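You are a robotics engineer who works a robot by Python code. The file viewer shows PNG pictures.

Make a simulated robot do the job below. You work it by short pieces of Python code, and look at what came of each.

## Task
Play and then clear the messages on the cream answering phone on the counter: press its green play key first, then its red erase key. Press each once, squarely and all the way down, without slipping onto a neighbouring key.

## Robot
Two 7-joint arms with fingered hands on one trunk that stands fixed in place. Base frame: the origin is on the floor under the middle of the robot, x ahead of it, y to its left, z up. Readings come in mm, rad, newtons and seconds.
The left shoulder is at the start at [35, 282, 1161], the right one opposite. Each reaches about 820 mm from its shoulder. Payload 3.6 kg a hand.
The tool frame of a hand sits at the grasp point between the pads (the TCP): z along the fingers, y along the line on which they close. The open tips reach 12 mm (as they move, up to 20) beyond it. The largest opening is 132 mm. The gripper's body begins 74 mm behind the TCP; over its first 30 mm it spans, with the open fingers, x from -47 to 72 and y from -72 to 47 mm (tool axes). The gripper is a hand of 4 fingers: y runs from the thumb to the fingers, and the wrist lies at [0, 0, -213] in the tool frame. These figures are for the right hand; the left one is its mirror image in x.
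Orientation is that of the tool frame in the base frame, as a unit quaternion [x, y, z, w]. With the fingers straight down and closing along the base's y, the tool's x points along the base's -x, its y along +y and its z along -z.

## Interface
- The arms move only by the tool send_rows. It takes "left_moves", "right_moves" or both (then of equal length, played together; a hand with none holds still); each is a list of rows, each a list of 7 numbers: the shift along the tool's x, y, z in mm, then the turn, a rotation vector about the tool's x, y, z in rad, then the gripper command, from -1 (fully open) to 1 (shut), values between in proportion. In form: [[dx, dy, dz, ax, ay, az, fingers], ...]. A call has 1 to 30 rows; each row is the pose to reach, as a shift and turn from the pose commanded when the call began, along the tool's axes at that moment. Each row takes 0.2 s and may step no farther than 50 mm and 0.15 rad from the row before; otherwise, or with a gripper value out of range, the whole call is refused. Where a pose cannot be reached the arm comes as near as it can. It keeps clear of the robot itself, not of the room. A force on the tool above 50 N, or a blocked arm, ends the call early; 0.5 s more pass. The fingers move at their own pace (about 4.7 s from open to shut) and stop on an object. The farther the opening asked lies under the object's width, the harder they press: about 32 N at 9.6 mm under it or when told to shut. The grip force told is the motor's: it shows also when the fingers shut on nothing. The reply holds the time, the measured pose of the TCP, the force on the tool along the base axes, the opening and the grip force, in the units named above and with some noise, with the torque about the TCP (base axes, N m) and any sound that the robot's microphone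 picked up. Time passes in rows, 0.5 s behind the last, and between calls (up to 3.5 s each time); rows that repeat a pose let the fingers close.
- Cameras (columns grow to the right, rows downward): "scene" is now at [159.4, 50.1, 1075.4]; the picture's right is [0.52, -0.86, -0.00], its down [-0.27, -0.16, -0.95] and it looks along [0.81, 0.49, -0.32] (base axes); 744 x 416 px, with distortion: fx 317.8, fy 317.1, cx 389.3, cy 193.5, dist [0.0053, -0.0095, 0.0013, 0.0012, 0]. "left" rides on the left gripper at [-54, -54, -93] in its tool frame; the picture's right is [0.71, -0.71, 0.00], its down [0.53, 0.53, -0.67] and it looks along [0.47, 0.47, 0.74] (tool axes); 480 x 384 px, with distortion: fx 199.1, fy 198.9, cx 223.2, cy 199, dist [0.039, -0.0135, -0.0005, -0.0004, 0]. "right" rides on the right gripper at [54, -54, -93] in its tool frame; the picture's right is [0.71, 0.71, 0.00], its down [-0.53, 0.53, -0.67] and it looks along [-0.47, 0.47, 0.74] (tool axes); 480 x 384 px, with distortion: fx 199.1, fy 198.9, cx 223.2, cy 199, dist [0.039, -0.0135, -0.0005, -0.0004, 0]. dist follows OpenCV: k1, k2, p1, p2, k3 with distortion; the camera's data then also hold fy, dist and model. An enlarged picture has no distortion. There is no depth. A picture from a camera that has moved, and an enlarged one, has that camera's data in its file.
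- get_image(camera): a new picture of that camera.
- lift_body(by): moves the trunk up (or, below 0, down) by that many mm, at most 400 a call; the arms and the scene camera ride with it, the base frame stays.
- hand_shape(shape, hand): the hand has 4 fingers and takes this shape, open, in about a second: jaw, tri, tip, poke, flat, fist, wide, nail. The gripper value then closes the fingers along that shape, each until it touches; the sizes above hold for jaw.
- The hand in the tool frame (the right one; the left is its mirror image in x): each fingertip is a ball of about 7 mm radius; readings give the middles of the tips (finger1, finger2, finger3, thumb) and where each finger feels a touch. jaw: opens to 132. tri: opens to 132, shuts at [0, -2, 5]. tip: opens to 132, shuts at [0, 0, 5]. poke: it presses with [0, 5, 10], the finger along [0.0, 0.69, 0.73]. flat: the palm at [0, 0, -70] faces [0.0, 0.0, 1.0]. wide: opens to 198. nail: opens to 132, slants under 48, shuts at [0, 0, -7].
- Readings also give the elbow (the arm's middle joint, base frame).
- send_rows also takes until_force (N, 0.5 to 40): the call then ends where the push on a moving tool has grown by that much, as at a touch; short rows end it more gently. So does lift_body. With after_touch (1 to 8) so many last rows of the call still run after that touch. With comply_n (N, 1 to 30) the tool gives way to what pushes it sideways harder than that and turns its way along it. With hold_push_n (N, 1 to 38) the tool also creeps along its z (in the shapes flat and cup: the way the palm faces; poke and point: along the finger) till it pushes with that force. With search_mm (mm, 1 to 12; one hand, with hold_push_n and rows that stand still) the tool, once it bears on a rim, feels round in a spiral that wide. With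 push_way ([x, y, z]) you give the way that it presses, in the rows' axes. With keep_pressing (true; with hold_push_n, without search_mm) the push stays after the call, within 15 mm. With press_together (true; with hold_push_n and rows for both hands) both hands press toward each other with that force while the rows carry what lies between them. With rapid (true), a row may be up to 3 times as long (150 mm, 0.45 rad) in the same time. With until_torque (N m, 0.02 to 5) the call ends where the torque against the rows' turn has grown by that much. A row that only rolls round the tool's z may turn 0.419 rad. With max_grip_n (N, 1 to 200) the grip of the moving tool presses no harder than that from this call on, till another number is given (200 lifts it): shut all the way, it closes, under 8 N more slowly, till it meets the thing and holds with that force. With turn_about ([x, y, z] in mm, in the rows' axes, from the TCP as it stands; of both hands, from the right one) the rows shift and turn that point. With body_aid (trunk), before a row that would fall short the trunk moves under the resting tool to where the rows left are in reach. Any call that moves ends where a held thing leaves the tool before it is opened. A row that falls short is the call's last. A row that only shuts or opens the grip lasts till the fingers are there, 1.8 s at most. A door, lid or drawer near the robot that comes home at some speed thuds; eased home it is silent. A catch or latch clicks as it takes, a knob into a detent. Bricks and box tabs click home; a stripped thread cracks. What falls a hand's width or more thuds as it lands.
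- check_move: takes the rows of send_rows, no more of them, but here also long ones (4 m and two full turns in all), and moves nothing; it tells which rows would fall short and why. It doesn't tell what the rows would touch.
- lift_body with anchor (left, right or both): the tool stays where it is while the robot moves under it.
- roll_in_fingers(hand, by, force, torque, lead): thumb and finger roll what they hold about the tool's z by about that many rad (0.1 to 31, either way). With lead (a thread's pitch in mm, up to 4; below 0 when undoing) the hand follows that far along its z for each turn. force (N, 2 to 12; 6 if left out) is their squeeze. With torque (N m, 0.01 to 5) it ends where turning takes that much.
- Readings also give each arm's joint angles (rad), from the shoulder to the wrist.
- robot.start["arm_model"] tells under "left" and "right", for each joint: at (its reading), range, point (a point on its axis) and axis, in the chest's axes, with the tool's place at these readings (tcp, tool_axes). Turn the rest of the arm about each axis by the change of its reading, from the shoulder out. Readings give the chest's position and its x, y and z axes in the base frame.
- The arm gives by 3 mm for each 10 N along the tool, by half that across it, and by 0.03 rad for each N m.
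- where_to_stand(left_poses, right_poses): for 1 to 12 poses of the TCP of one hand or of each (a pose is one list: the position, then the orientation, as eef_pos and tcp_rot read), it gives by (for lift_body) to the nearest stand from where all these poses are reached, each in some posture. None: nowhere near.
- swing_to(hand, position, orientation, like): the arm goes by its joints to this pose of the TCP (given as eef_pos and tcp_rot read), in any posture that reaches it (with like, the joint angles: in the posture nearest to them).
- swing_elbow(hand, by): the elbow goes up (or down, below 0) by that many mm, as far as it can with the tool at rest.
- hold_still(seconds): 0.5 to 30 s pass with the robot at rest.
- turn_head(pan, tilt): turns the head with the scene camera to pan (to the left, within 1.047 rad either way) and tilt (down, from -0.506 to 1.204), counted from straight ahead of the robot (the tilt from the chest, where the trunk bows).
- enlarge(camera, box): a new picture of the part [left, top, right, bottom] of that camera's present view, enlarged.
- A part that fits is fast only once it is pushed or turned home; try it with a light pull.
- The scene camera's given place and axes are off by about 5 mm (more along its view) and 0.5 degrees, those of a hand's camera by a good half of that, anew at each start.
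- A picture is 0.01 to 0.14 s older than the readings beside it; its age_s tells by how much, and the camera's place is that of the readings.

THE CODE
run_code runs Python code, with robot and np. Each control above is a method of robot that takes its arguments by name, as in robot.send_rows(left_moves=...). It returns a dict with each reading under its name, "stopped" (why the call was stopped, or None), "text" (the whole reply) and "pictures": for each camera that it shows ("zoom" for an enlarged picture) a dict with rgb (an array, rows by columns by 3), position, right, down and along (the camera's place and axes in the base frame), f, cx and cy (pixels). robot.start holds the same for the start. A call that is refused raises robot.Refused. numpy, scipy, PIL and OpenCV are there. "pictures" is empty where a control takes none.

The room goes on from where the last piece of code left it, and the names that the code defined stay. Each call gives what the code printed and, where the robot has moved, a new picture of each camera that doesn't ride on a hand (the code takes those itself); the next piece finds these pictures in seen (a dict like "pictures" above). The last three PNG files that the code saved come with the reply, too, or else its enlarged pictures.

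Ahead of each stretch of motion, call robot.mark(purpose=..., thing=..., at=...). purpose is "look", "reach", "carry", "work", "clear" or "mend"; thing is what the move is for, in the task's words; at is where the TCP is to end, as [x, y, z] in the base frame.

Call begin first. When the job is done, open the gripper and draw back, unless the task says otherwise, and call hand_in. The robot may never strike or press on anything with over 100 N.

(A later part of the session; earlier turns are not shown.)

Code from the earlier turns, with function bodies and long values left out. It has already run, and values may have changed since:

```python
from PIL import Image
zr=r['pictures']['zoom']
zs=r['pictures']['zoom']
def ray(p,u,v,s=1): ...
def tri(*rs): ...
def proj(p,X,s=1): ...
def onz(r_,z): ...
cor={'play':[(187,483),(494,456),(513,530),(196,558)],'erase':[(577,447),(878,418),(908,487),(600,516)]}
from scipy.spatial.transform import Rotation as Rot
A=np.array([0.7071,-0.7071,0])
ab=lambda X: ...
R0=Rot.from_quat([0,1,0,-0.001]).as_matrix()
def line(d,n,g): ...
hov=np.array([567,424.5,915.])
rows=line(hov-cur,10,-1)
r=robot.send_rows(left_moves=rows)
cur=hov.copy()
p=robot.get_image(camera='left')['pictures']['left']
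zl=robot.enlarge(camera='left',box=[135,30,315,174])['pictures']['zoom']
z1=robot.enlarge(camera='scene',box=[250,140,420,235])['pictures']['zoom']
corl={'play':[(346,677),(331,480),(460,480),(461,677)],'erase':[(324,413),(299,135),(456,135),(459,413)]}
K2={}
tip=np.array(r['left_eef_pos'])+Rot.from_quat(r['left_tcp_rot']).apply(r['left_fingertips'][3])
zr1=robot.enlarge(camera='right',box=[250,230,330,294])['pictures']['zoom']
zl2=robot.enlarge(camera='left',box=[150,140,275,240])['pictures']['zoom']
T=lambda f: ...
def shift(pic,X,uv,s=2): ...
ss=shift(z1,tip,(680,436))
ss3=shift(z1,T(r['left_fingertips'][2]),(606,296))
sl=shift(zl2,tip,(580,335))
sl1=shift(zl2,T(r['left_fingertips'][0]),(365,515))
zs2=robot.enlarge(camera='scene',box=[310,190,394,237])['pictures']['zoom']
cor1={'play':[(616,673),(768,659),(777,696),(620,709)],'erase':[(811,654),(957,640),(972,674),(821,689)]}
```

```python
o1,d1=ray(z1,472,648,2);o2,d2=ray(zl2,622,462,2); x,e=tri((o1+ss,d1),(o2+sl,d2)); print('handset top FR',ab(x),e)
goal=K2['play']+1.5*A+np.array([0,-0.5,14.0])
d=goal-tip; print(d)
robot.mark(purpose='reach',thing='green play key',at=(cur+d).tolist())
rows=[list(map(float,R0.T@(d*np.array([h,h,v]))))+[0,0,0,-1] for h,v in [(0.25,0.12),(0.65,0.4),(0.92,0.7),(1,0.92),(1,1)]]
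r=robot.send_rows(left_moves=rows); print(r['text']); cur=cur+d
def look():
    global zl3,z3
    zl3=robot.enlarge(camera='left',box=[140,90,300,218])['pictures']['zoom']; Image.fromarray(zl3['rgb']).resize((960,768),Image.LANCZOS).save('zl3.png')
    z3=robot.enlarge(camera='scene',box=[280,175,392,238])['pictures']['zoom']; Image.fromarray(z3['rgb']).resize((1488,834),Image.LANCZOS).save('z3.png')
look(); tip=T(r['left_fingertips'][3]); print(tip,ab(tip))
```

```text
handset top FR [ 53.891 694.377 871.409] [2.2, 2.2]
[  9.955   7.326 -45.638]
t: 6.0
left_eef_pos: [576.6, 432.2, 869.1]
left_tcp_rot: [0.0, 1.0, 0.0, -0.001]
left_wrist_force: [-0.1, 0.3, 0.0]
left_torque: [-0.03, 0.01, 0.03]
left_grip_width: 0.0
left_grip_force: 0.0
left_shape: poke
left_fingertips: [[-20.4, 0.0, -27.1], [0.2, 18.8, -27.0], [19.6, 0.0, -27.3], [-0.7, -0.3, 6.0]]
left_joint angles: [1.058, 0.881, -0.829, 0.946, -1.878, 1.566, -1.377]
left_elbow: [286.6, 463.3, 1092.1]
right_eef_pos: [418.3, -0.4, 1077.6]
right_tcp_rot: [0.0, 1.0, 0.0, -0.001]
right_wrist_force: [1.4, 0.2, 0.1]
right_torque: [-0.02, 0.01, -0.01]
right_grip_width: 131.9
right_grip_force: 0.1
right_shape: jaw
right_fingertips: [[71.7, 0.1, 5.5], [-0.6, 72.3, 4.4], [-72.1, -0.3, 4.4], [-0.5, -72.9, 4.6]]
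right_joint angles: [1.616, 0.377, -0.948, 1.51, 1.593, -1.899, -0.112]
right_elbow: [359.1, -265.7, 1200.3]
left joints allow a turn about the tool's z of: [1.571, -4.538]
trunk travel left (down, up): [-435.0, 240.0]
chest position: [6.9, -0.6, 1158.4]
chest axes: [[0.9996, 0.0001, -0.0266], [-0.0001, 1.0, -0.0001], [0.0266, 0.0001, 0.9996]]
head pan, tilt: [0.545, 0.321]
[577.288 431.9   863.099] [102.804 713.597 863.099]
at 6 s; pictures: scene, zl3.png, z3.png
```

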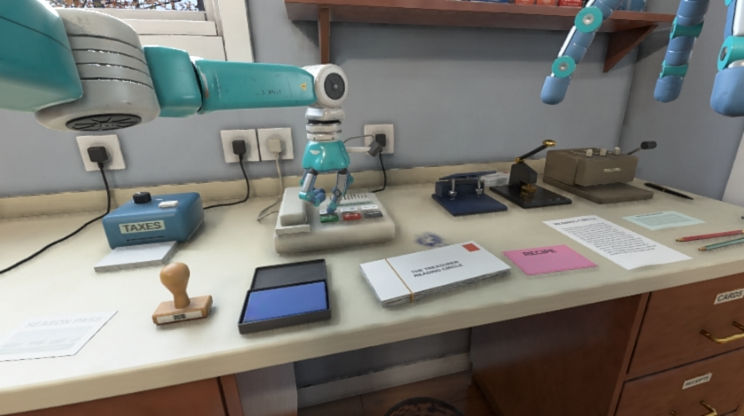

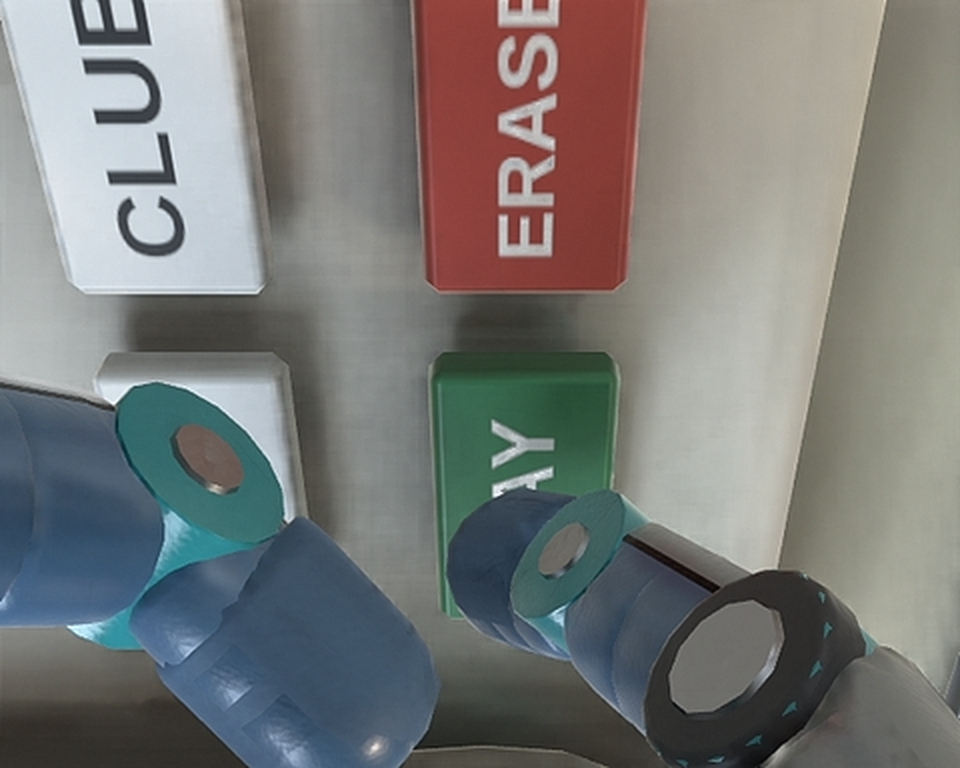

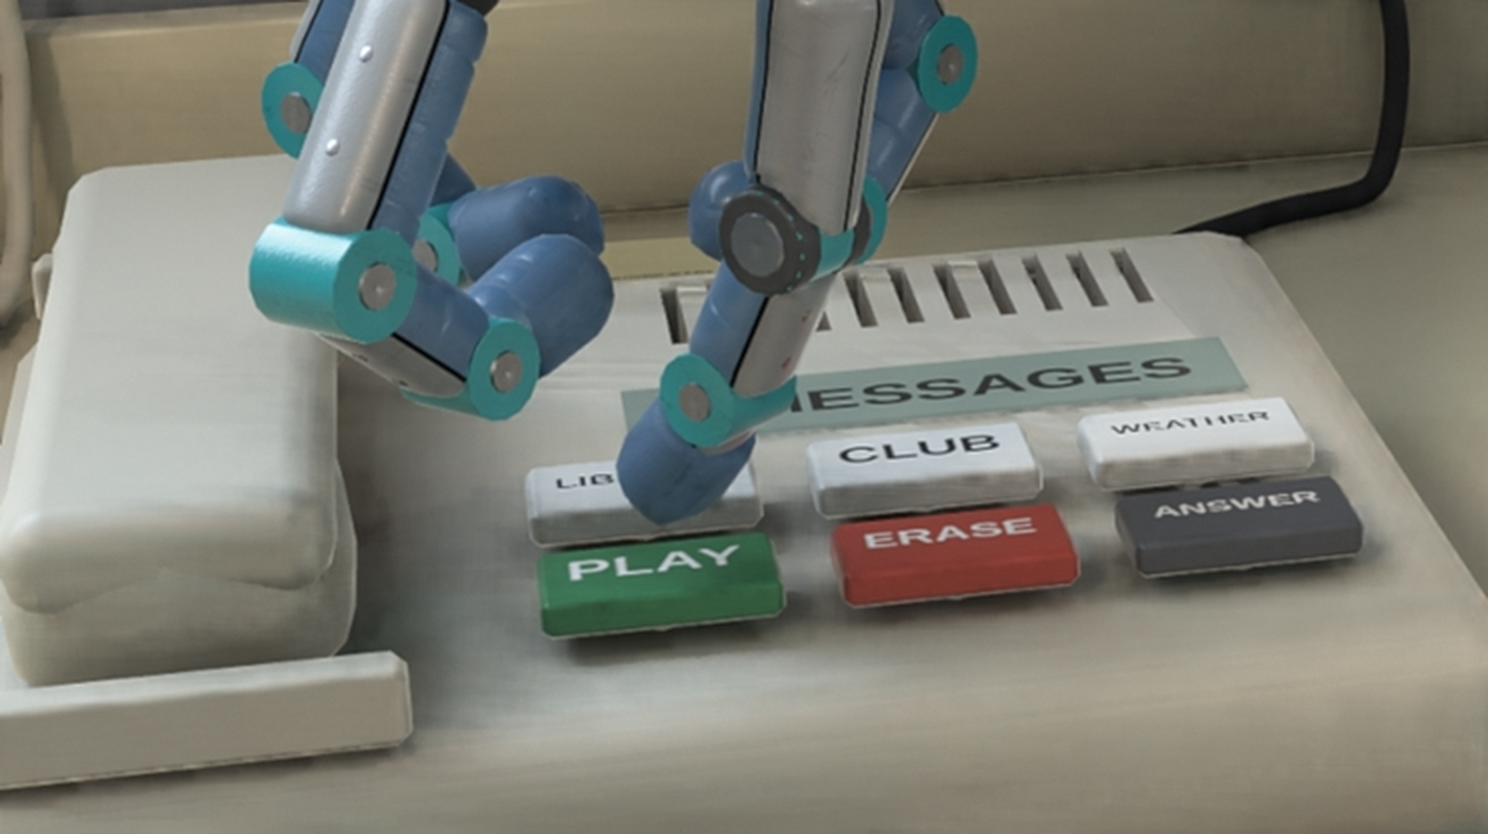

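```python
robot.mark(purpose='work',thing='green play key',at=[576.5,432.0,858.0])
press=[[0,0,1.5*i,0,0,0,-1] for i in range(1,14)]+[[0,0,9,0,0,0,-1],[0,0,-2,0,0,0,-1]]
press=[[0,0,1.5*i,0,0,0,-1] for i in range(1,14)]+[[0,0,0,0,0,0,-1],[0,0,-8,0,0,0,-1]]
r=robot.send_rows(left_moves=press,until_force=9,after_touch=2); print(r['text']); print(r['stopped'])
look()
```

```text
t: 10.0
left_eef_pos: [575.2, 432.8, 864.9]
left_tcp_rot: [0.0, 1.0, 0.0, -0.001]
left_wrist_force: [0.2, 0.7, 0.4]
left_torque: [0.02, 0.02, 0.03]
left_grip_width: 0.0
left_grip_force: 0.1
left_shape: poke
left_fingertips: [[-20.4, 0.0, -27.1], [0.2, 18.8, -27.0], [19.6, 0.0, -27.3], [1.1, -4.8, 6.7]]
left_joint angles: [1.049, 0.883, -0.834, 0.953, -1.876, 1.557, -1.372]
left_elbow: [286.5, 460.4, 1093.4]
right_eef_pos: [418.3, -0.4, 1077.6]
right_tcp_rot: [0.0, 1.0, 0.0, -0.001]
right_wrist_force: [-0.2, -0.4, -0.6]
right_torque: [-0.01, 0.0, 0.0]
right_grip_width: 131.9
right_grip_force: 0.0
right_shape: jaw
right_fingertips: [[71.7, 0.1, 5.5], [-0.6, 72.3, 4.4], [-72.1, -0.3, 4.4], [-0.5, -72.9, 4.6]]
right_joint angles: [1.616, 0.375, -0.948, 1.508, 1.593, -1.899, -0.112]
right_elbow: [359.1, -265.7, 1200.3]
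left joints allow a turn about the tool's z of: [1.571, -4.538]
a touch in row 14; it went on from row 15
trunk travel left (down, up): [-434.0, 241.0]
chest position: [6.8, -0.6, 1158.4]
chest axes: [[0.9996, 0.0, -0.0265], [0.0, 1.0, 0.0], [0.0265, 0.0, 0.9996]]
head pan, tilt: [0.545, 0.321]
heard: click
None
at 10 s; pictures: scene, zl3.png, z3.png
```

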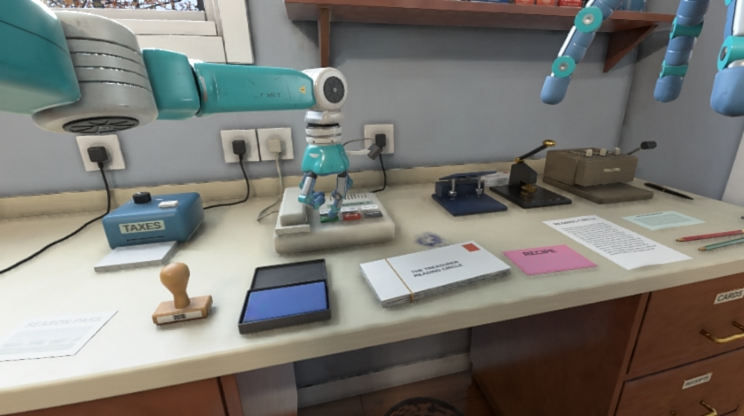

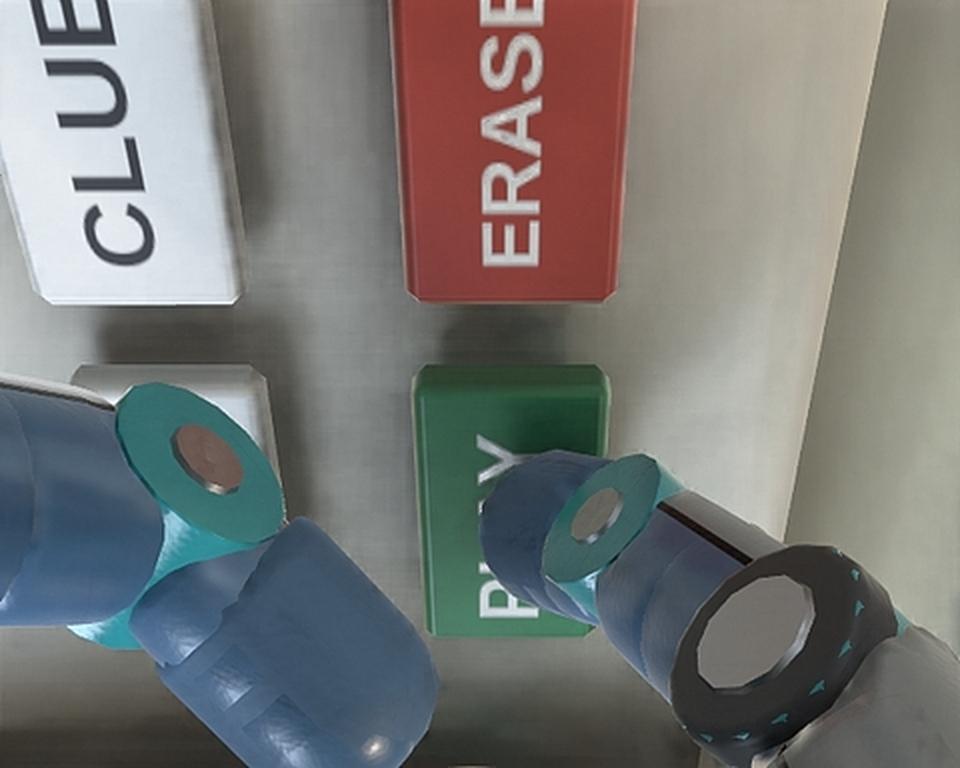

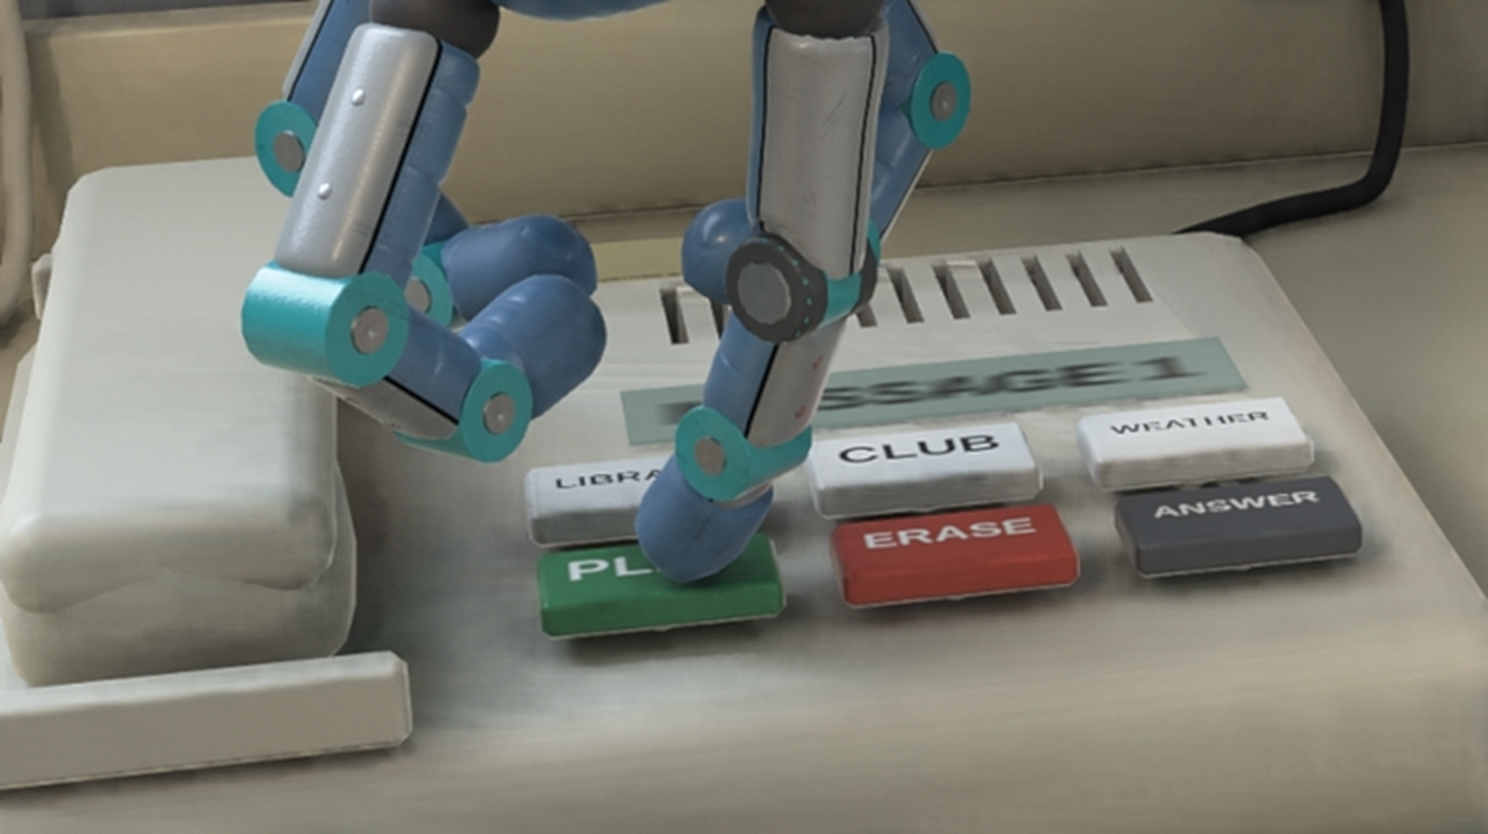

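```python
cur=np.array([575.6,432.5,865.2])
goal=np.array([605.0,406.3,870.0]); d=goal-cur
robot.mark(purpose='reach',thing='red erase key',at=goal.tolist())
rows=[list(map(float,R0.T@np.array([d[0]*h,d[1]*h,v])))+[0,0,0,-1] for h,v in [(0.0,6),(0.15,12),(0.5,14),(0.85,12),(1,8),(1,d[2])]]
r=robot.send_rows(left_moves=rows); print(r['text']); cur=goal
look(); tip=T(r['left_fingertips'][3]); print(tip,ab(tip),ab(K2['erase']))
```

```text
t: 11.7
left_eef_pos: [604.2, 403.8, 870.2]
left_tcp_rot: [0.0, 1.0, 0.0, -0.001]
left_wrist_force: [-0.4, -0.1, -0.3]
left_torque: [-0.01, -0.01, 0.0]
left_grip_width: 0.0
left_grip_force: 0.0
left_shape: poke
left_fingertips: [[-20.4, 0.0, -27.1], [0.2, 18.8, -27.0], [19.6, 0.0, -27.3], [0.1, -0.2, 5.2]]
left_joint angles: [1.159, 0.756, -0.869, 0.745, -1.897, 1.548, -1.422]
left_elbow: [316.1, 422.5, 1102.4]
right_eef_pos: [418.3, -0.4, 1077.6]
right_tcp_rot: [0.0, 1.0, 0.0, -0.001]
right_wrist_force: [0.4, 0.2, 0.3]
right_torque: [0.03, 0.03, 0.03]
right_grip_width: 131.9
right_grip_force: 0.1
right_shape: jaw
right_fingertips: [[71.7, 0.1, 5.5], [-0.6, 72.3, 4.4], [-72.1, -0.3, 4.4], [-0.5, -72.9, 4.6]]
right_joint angles: [1.616, 0.375, -0.948, 1.508, 1.593, -1.899, -0.112]
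right_elbow: [359.1, -265.7, 1200.3]
left joints allow a turn about the tool's z of: [1.571, -4.538]
trunk travel left (down, up): [-434.0, 241.0]
chest position: [6.9, -0.7, 1158.4]
chest axes: [[0.9996, 0.0, -0.0266], [0.0, 1.0, 0.0], [0.0266, 0.0, 0.9996]]
head pan, tilt: [0.545, 0.321]
[604.09 403.6  865.  ] [141.766 712.537 865.   ] [141.779 713.098 850.286]
at 12 s; pictures: scene, zl3.png, z3.png
```

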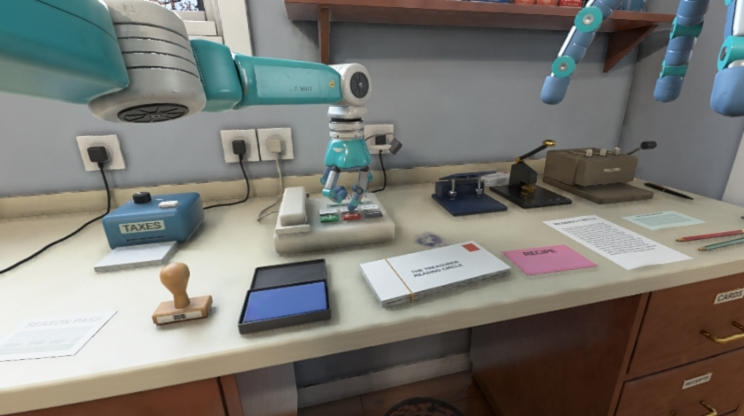

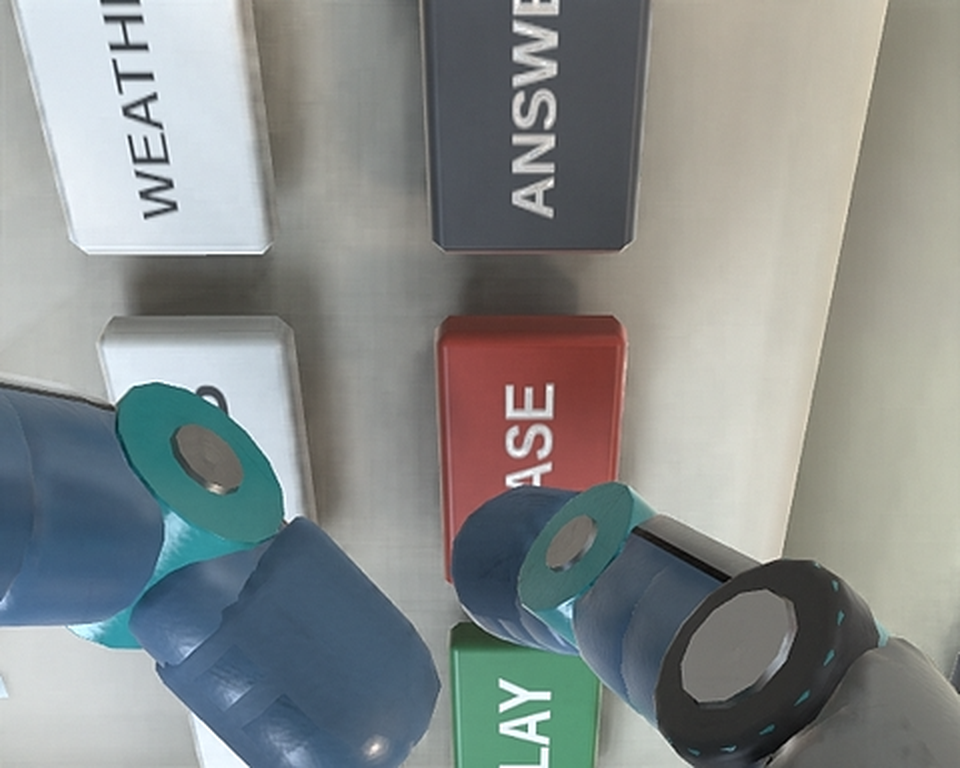

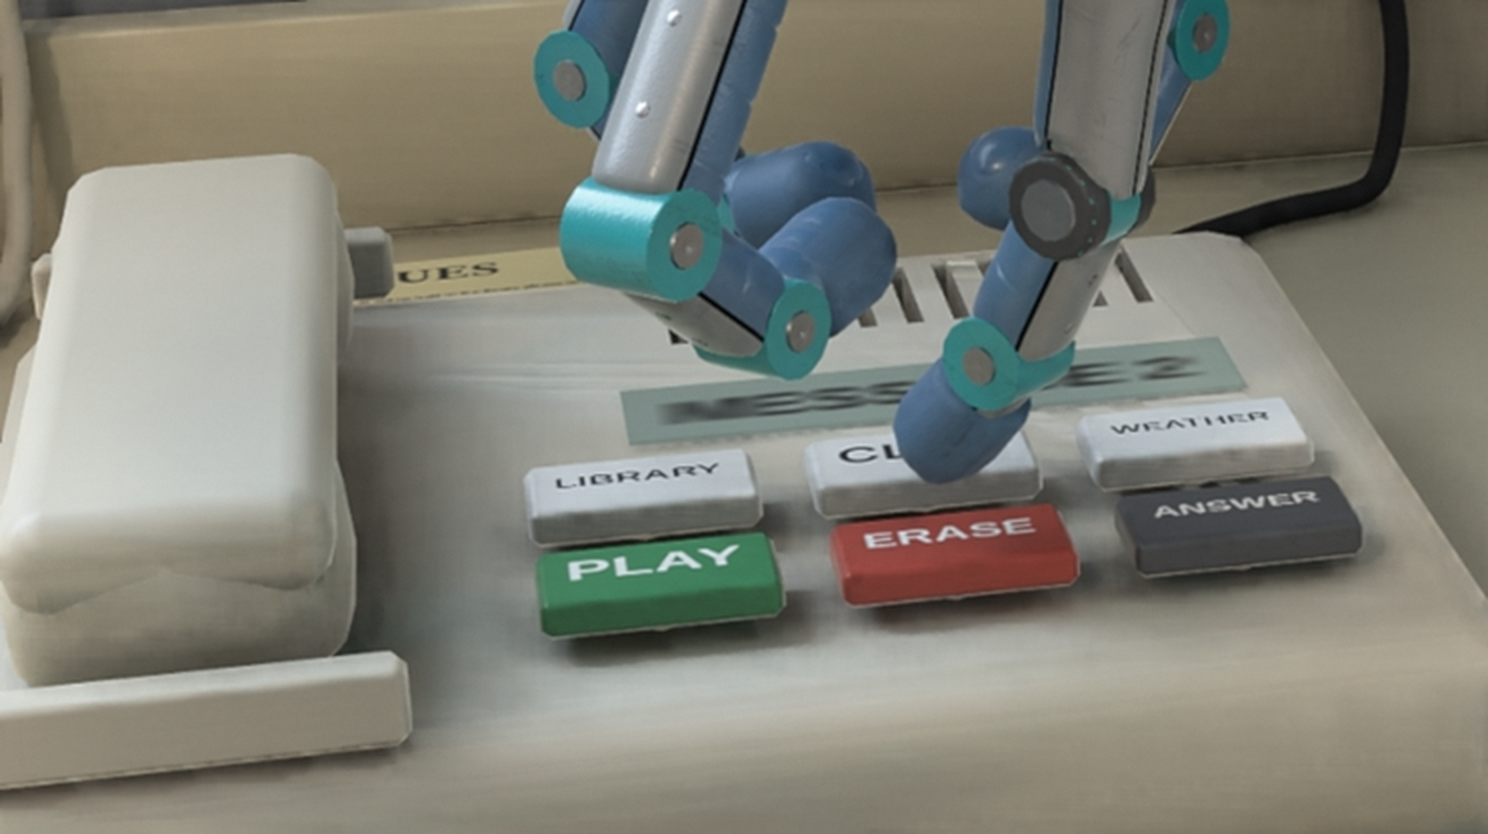

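```python
r=robot.hold_still(seconds=4); print(r['text'])
look()
```

```text
t: 15.7
left_eef_pos: [606.1, 405.3, 871.7]
left_tcp_rot: [0.0, 1.0, 0.0, -0.001]
left_wrist_force: [-0.7, 0.3, -0.9]
left_mean force: [-0.04, 0.02, 0.02]
left_torque: [-0.02, -0.04, 0.01]
left_grip_width: 0.0
left_grip_force: 0.0
left_shape: poke
left_fingertips: [[-20.4, 0.0, -27.1], [0.2, 18.8, -27.0], [19.6, 0.0, -27.3], [0.1, -0.2, 5.2]]
left_joint angles: [1.157, 0.756, -0.869, 0.744, -1.897, 1.546, -1.422]
left_elbow: [318.8, 421.6, 1101.5]
right_eef_pos: [418.3, -0.4, 1077.6]
right_tcp_rot: [0.0, 1.0, 0.0, -0.001]
right_wrist_force: [0.5, -0.2, 0.1]
right_mean force: [-0.08, -0.13, 0.07]
right_torque: [-0.03, 0.01, 0.01]
right_grip_width: 131.9
right_grip_force: 0.0
right_shape: jaw
right_fingertips: [[71.7, 0.1, 5.5], [-0.6, 72.3, 4.4], [-72.1, -0.3, 4.4], [-0.5, -72.9, 4.6]]
right_joint angles: [1.616, 0.375, -0.948, 1.508, 1.593, -1.899, -0.112]
right_elbow: [359.1, -265.7, 1200.3]
trunk travel left (down, up): [-434.0, 241.0]
chest position: [6.9, -0.7, 1158.4]
chest axes: [[0.9996, 0.0, -0.0266], [0.0, 1.0, 0.0], [0.0266, 0.0, 0.9996]]
head pan, tilt: [0.545, 0.321]
at 16 s; pictures: scene, zl3.png, z3.png
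```

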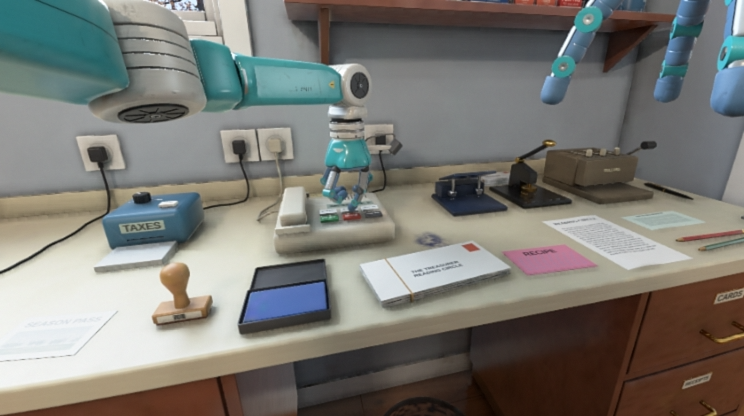

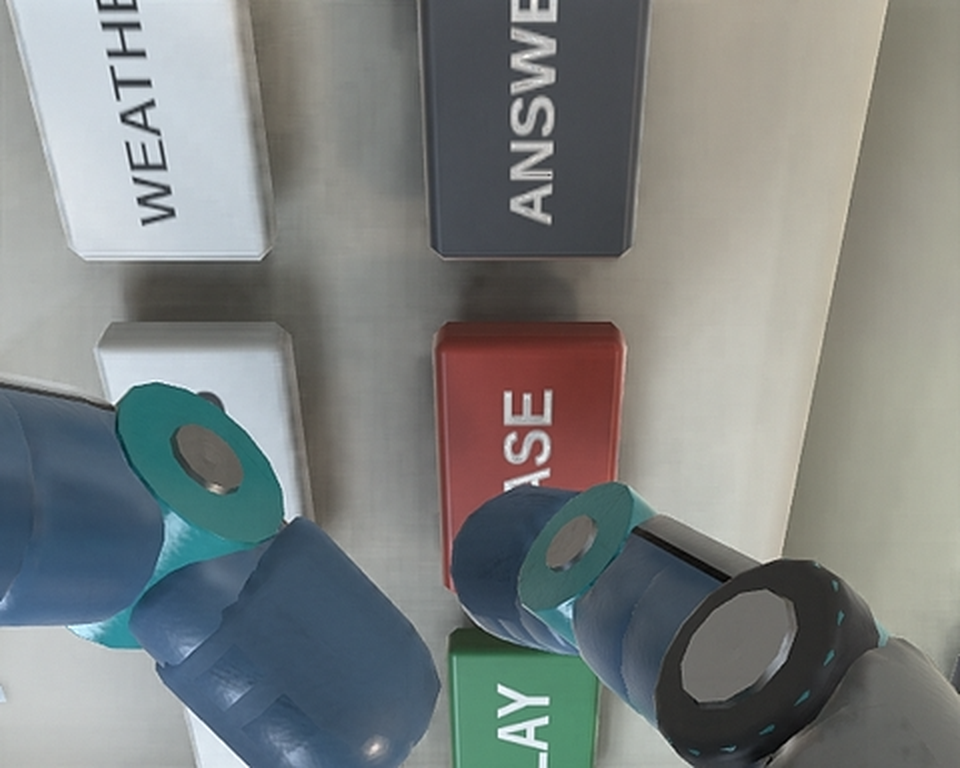

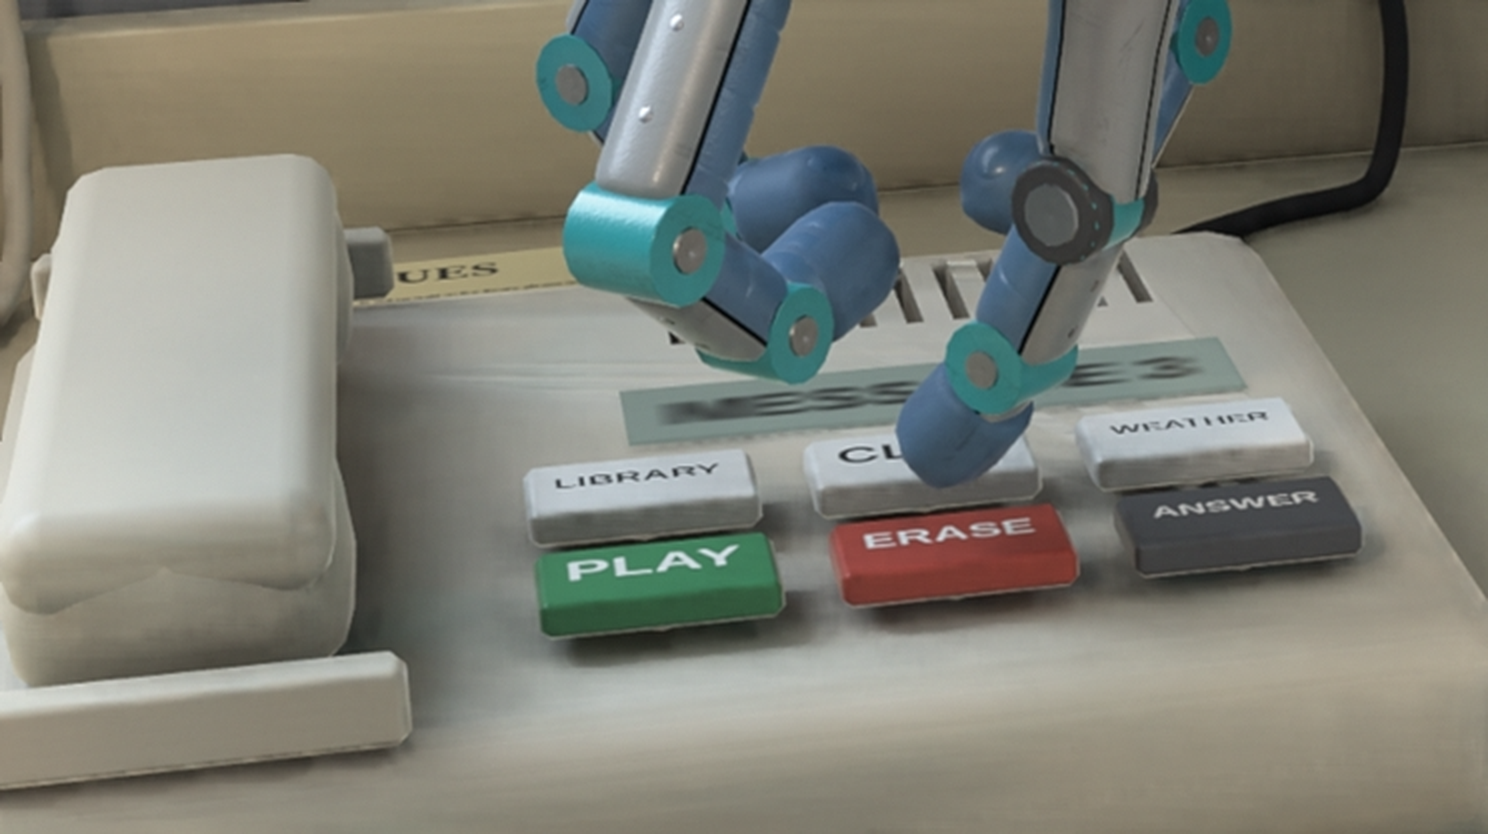

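```python
r=robot.hold_still(seconds=3); print(r['t'],r['left_eef_pos'],r['left_fingertips'],r.get('heard'))
z3=robot.enlarge(camera='scene',box=[280,175,392,238])['pictures']['zoom']; Image.fromarray(z3['rgb']).resize((1488,834),Image.LANCZOS).save('z3.png')
```

```text
18.7 [606.1, 405.3, 871.7] [[-20.4, 0.0, -27.1], [0.2, 18.8, -27.0], [19.6, 0.0, -27.3], [0.1, -0.2, 5.2]] None
at 19 s; pictures: scene, z3.png
```

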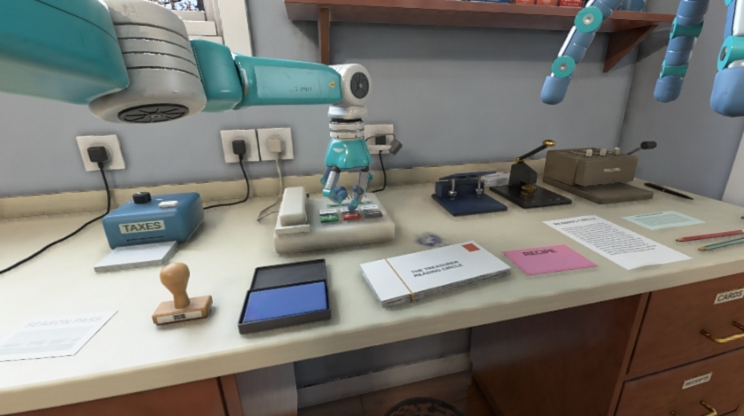

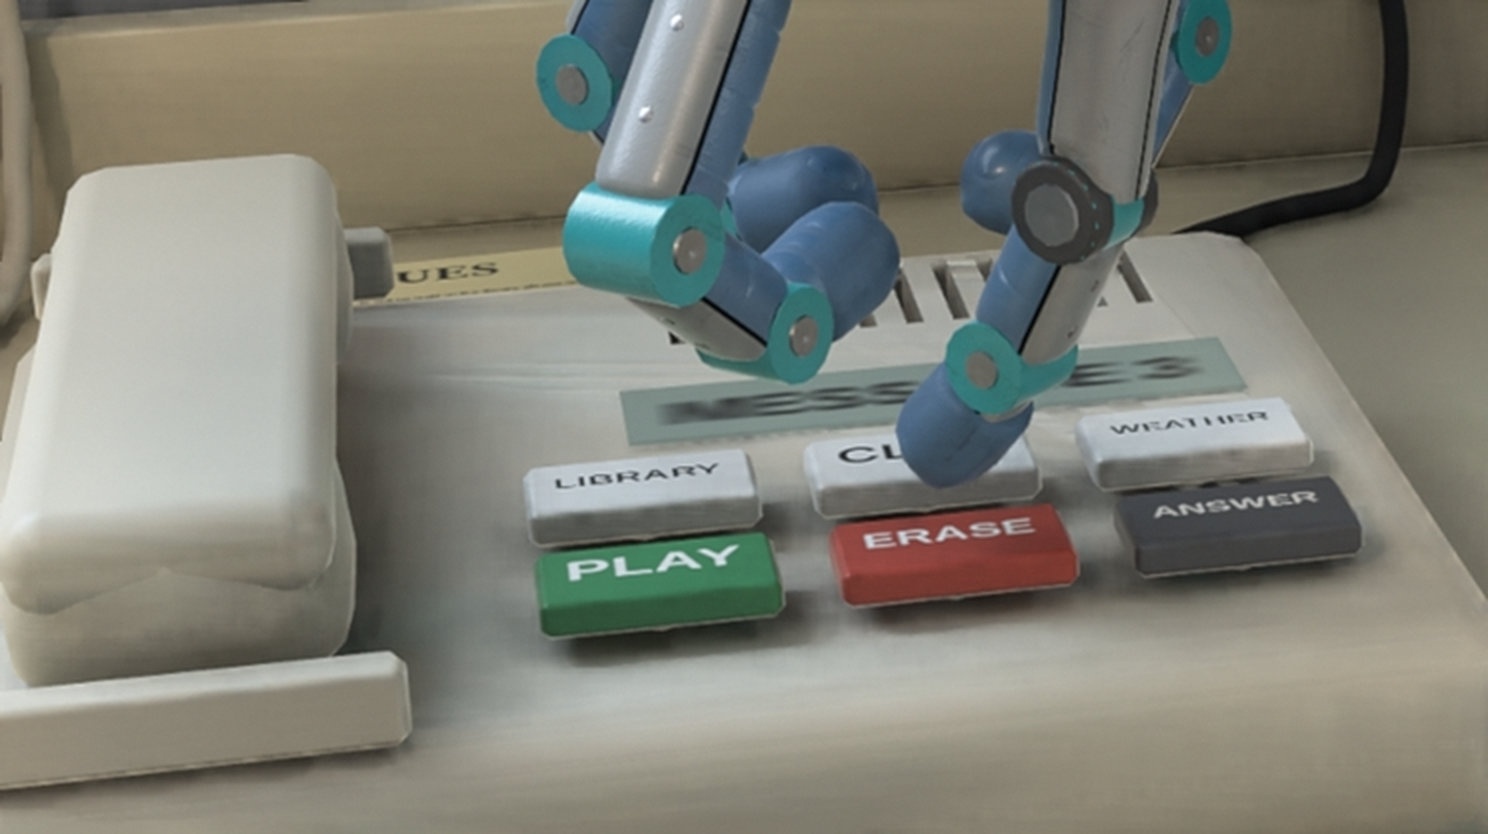

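```python
robot.mark(purpose='work',thing='red erase key',at=[605.0,404.5,857.0])
press=[[0,0,1.5*i,0,0,0,-1] for i in range(1,16)]+[[0,0,8,0,0,0,-1],[0,0,-8,0,0,0,-1]]
r=robot.send_rows(left_moves=press,until_force=9,after_touch=2); print(r['text']); print(r['stopped'])
look()
```

```text
t: 22.6
left_eef_pos: [603.4, 405.2, 887.5]
left_tcp_rot: [0.0, 1.0, -0.001, 0.0]
left_wrist_force: [0.7, -0.2, 0.9]
left_torque: [0.01, 0.01, 0.02]
left_grip_width: 0.0
left_grip_force: 0.0
left_shape: poke
left_fingertips: [[-20.4, 0.0, -27.1], [0.2, 18.8, -27.0], [19.6, 0.0, -27.3], [0.3, -0.8, 6.1]]
left_joint angles: [1.171, 0.785, -0.869, 0.792, -1.881, 1.576, -1.4]
left_elbow: [314.2, 427.1, 1111.8]
right_eef_pos: [418.4, -0.3, 1077.6]
right_tcp_rot: [0.0, 1.0, 0.0, -0.001]
right_wrist_force: [-0.5, -0.2, 0.0]
right_torque: [-0.02, 0.01, 0.02]
right_grip_width: 131.9
right_grip_force: 0.1
right_shape: jaw
right_fingertips: [[71.7, 0.1, 5.5], [-0.6, 72.3, 4.4], [-72.1, -0.3, 4.4], [-0.5, -72.9, 4.6]]
right_joint angles: [1.616, 0.375, -0.948, 1.508, 1.593, -1.899, -0.112]
right_elbow: [359.1, -265.7, 1200.3]
left joints allow a turn about the tool's z of: [1.571, -4.538]
a touch in row 13; it went on from row 16
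trunk travel left (down, up): [-434.0, 241.0]
chest position: [7.0, -0.6, 1158.4]
chest axes: [[0.9996, 0.0, -0.0266], [0.0, 1.0, -0.0001], [0.0266, 0.0001, 0.9996]]
head pan, tilt: [0.545, 0.321]
heard: click
None
at 23 s; pictures: scene, zl3.png, z3.png
```

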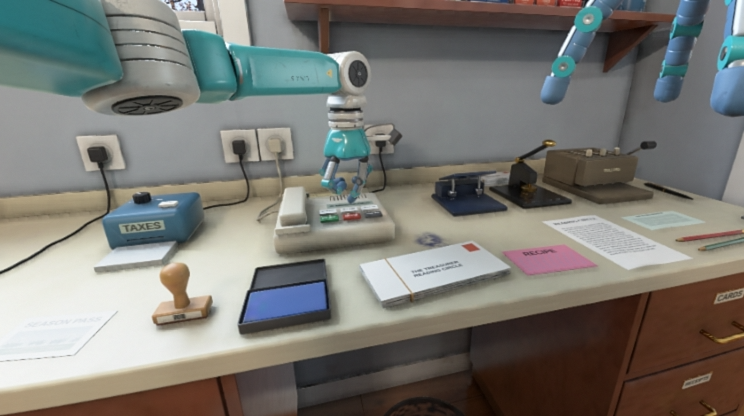

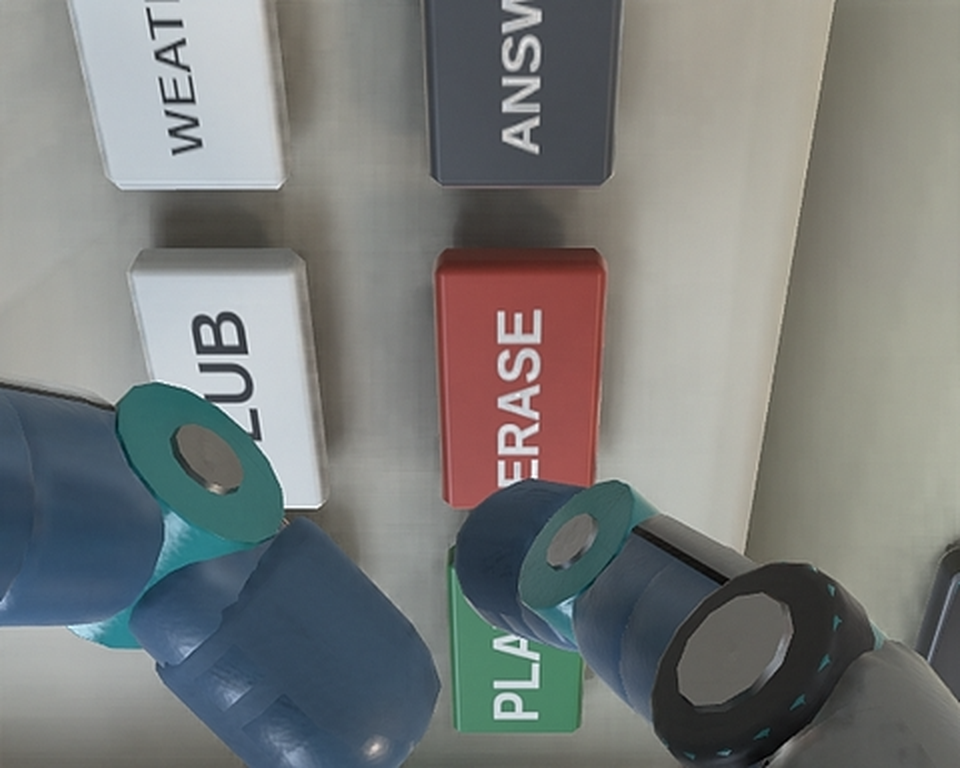

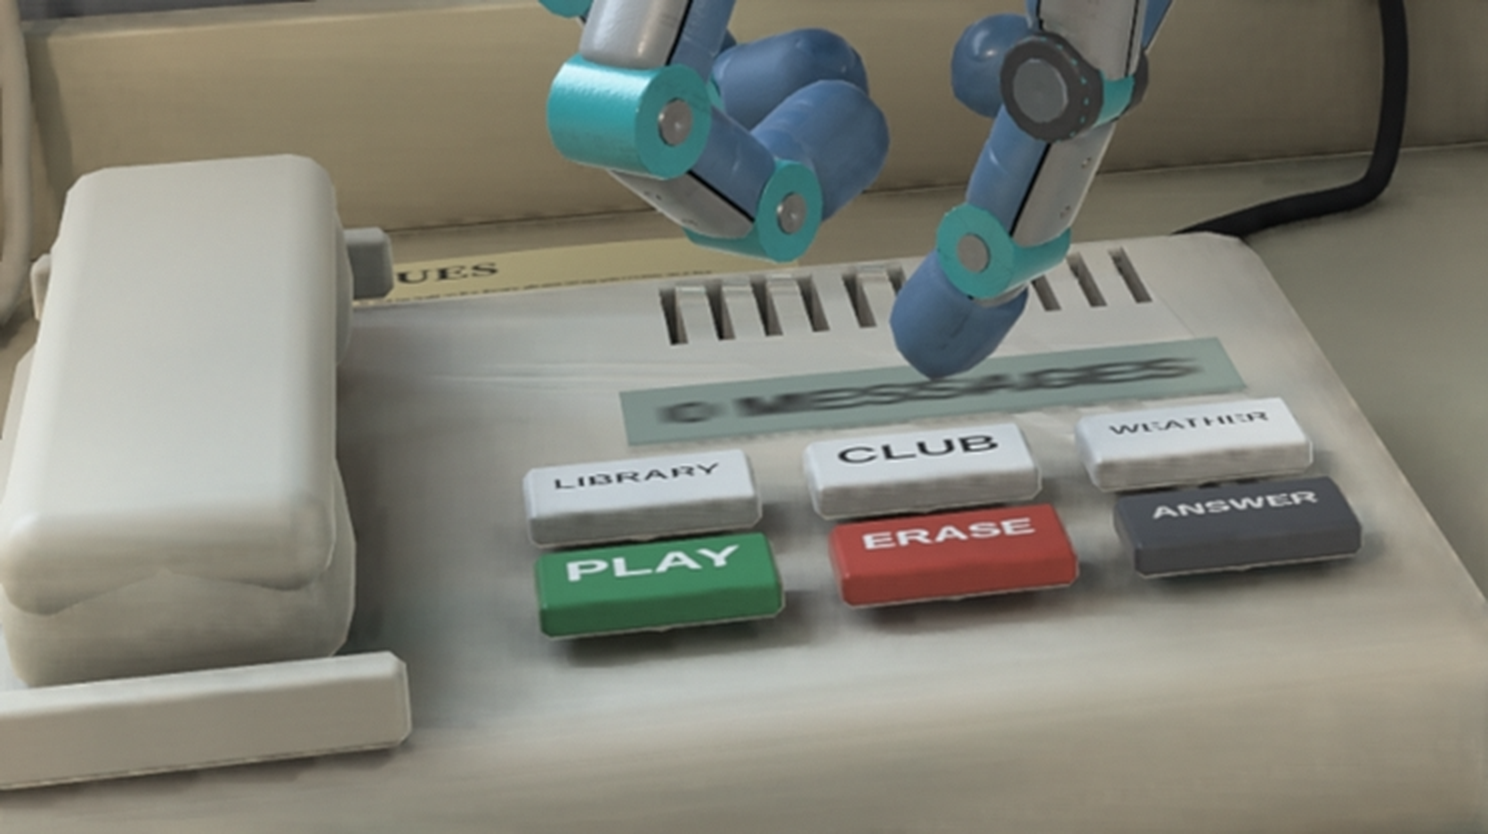

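```python
cur=np.array(r['left_eef_pos']); goal=np.array([470,405,1010.]); d=goal-cur
robot.mark(purpose='clear',thing='answering phone',at=goal.tolist())
r=robot.send_rows(left_moves=line(d,7,-1)); print(r['stopped'],r['left_eef_pos'])
r=robot.hand_shape(shape='jaw',hand='left'); print(r['text'])
z3=robot.enlarge(camera='scene',box=[265,170,405,260])['pictures']['zoom']; Image.fromarray(z3['rgb']).save('z3.png')
```

```text
None [471.4, 405.6, 1009.2]
t: 25.4
left_eef_pos: [471.5, 405.9, 1008.9]
left_tcp_rot: [0.002, 1.0, 0.0, 0.001]
left_wrist_force: [-0.8, -0.6, -0.5]
left_torque: [-0.01, 0.02, -0.01]
left_grip_width: 128.5
left_grip_force: 0.1
left_shape: jaw
left_fingertips: [[-72.4, 0.0, 5.8], [0.2, 70.6, 5.7], [71.5, 0.8, 5.7], [0.2, -69.2, 5.9]]
left_joint angles: [1.042, 1.272, -0.733, 1.658, -1.592, 1.785, -0.983]
left_elbow: [220.7, 537.9, 1164.3]
right_eef_pos: [418.2, -0.4, 1077.6]
right_tcp_rot: [0.0, 1.0, 0.0, -0.001]
right_wrist_force: [0.3, 0.1, -0.2]
right_torque: [0.0, 0.01, 0.01]
right_grip_width: 131.9
right_grip_force: 0.2
right_shape: jaw
right_fingertips: [[71.7, 0.1, 5.5], [-0.6, 72.3, 4.4], [-72.1, -0.3, 4.4], [-0.5, -72.9, 4.6]]
right_joint angles: [1.614, 0.375, -0.948, 1.51, 1.592, -1.897, -0.112]
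right_elbow: [359.1, -265.7, 1200.3]
trunk travel left (down, up): [-434.0, 241.0]
chest position: [6.4, 0.2, 1158.8]
chest axes: [[0.9997, 0.0, -0.0261], [0.0, 1.0, -0.0001], [0.0261, 0.0001, 0.9997]]
head pan, tilt: [0.545, 0.321]
at 25 s; pictures: scene, z3.png
```

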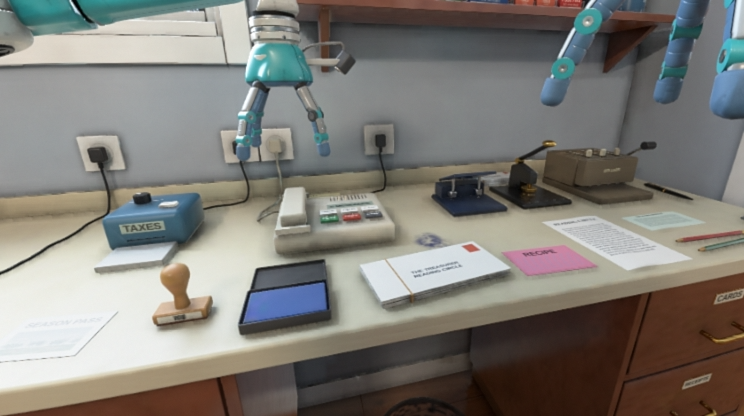

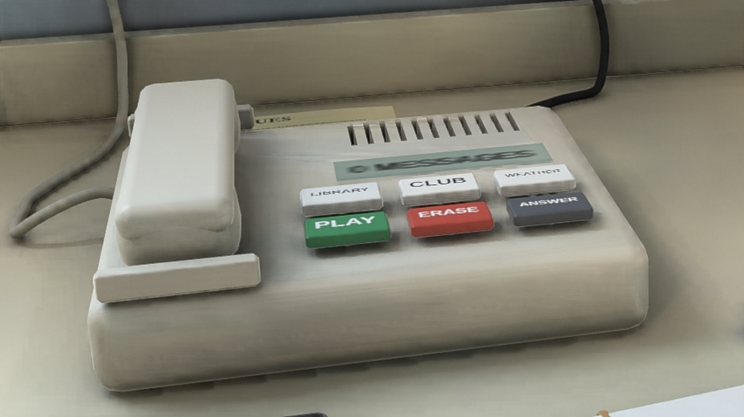

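Request:
hand_in()

```text
Handed in.
```

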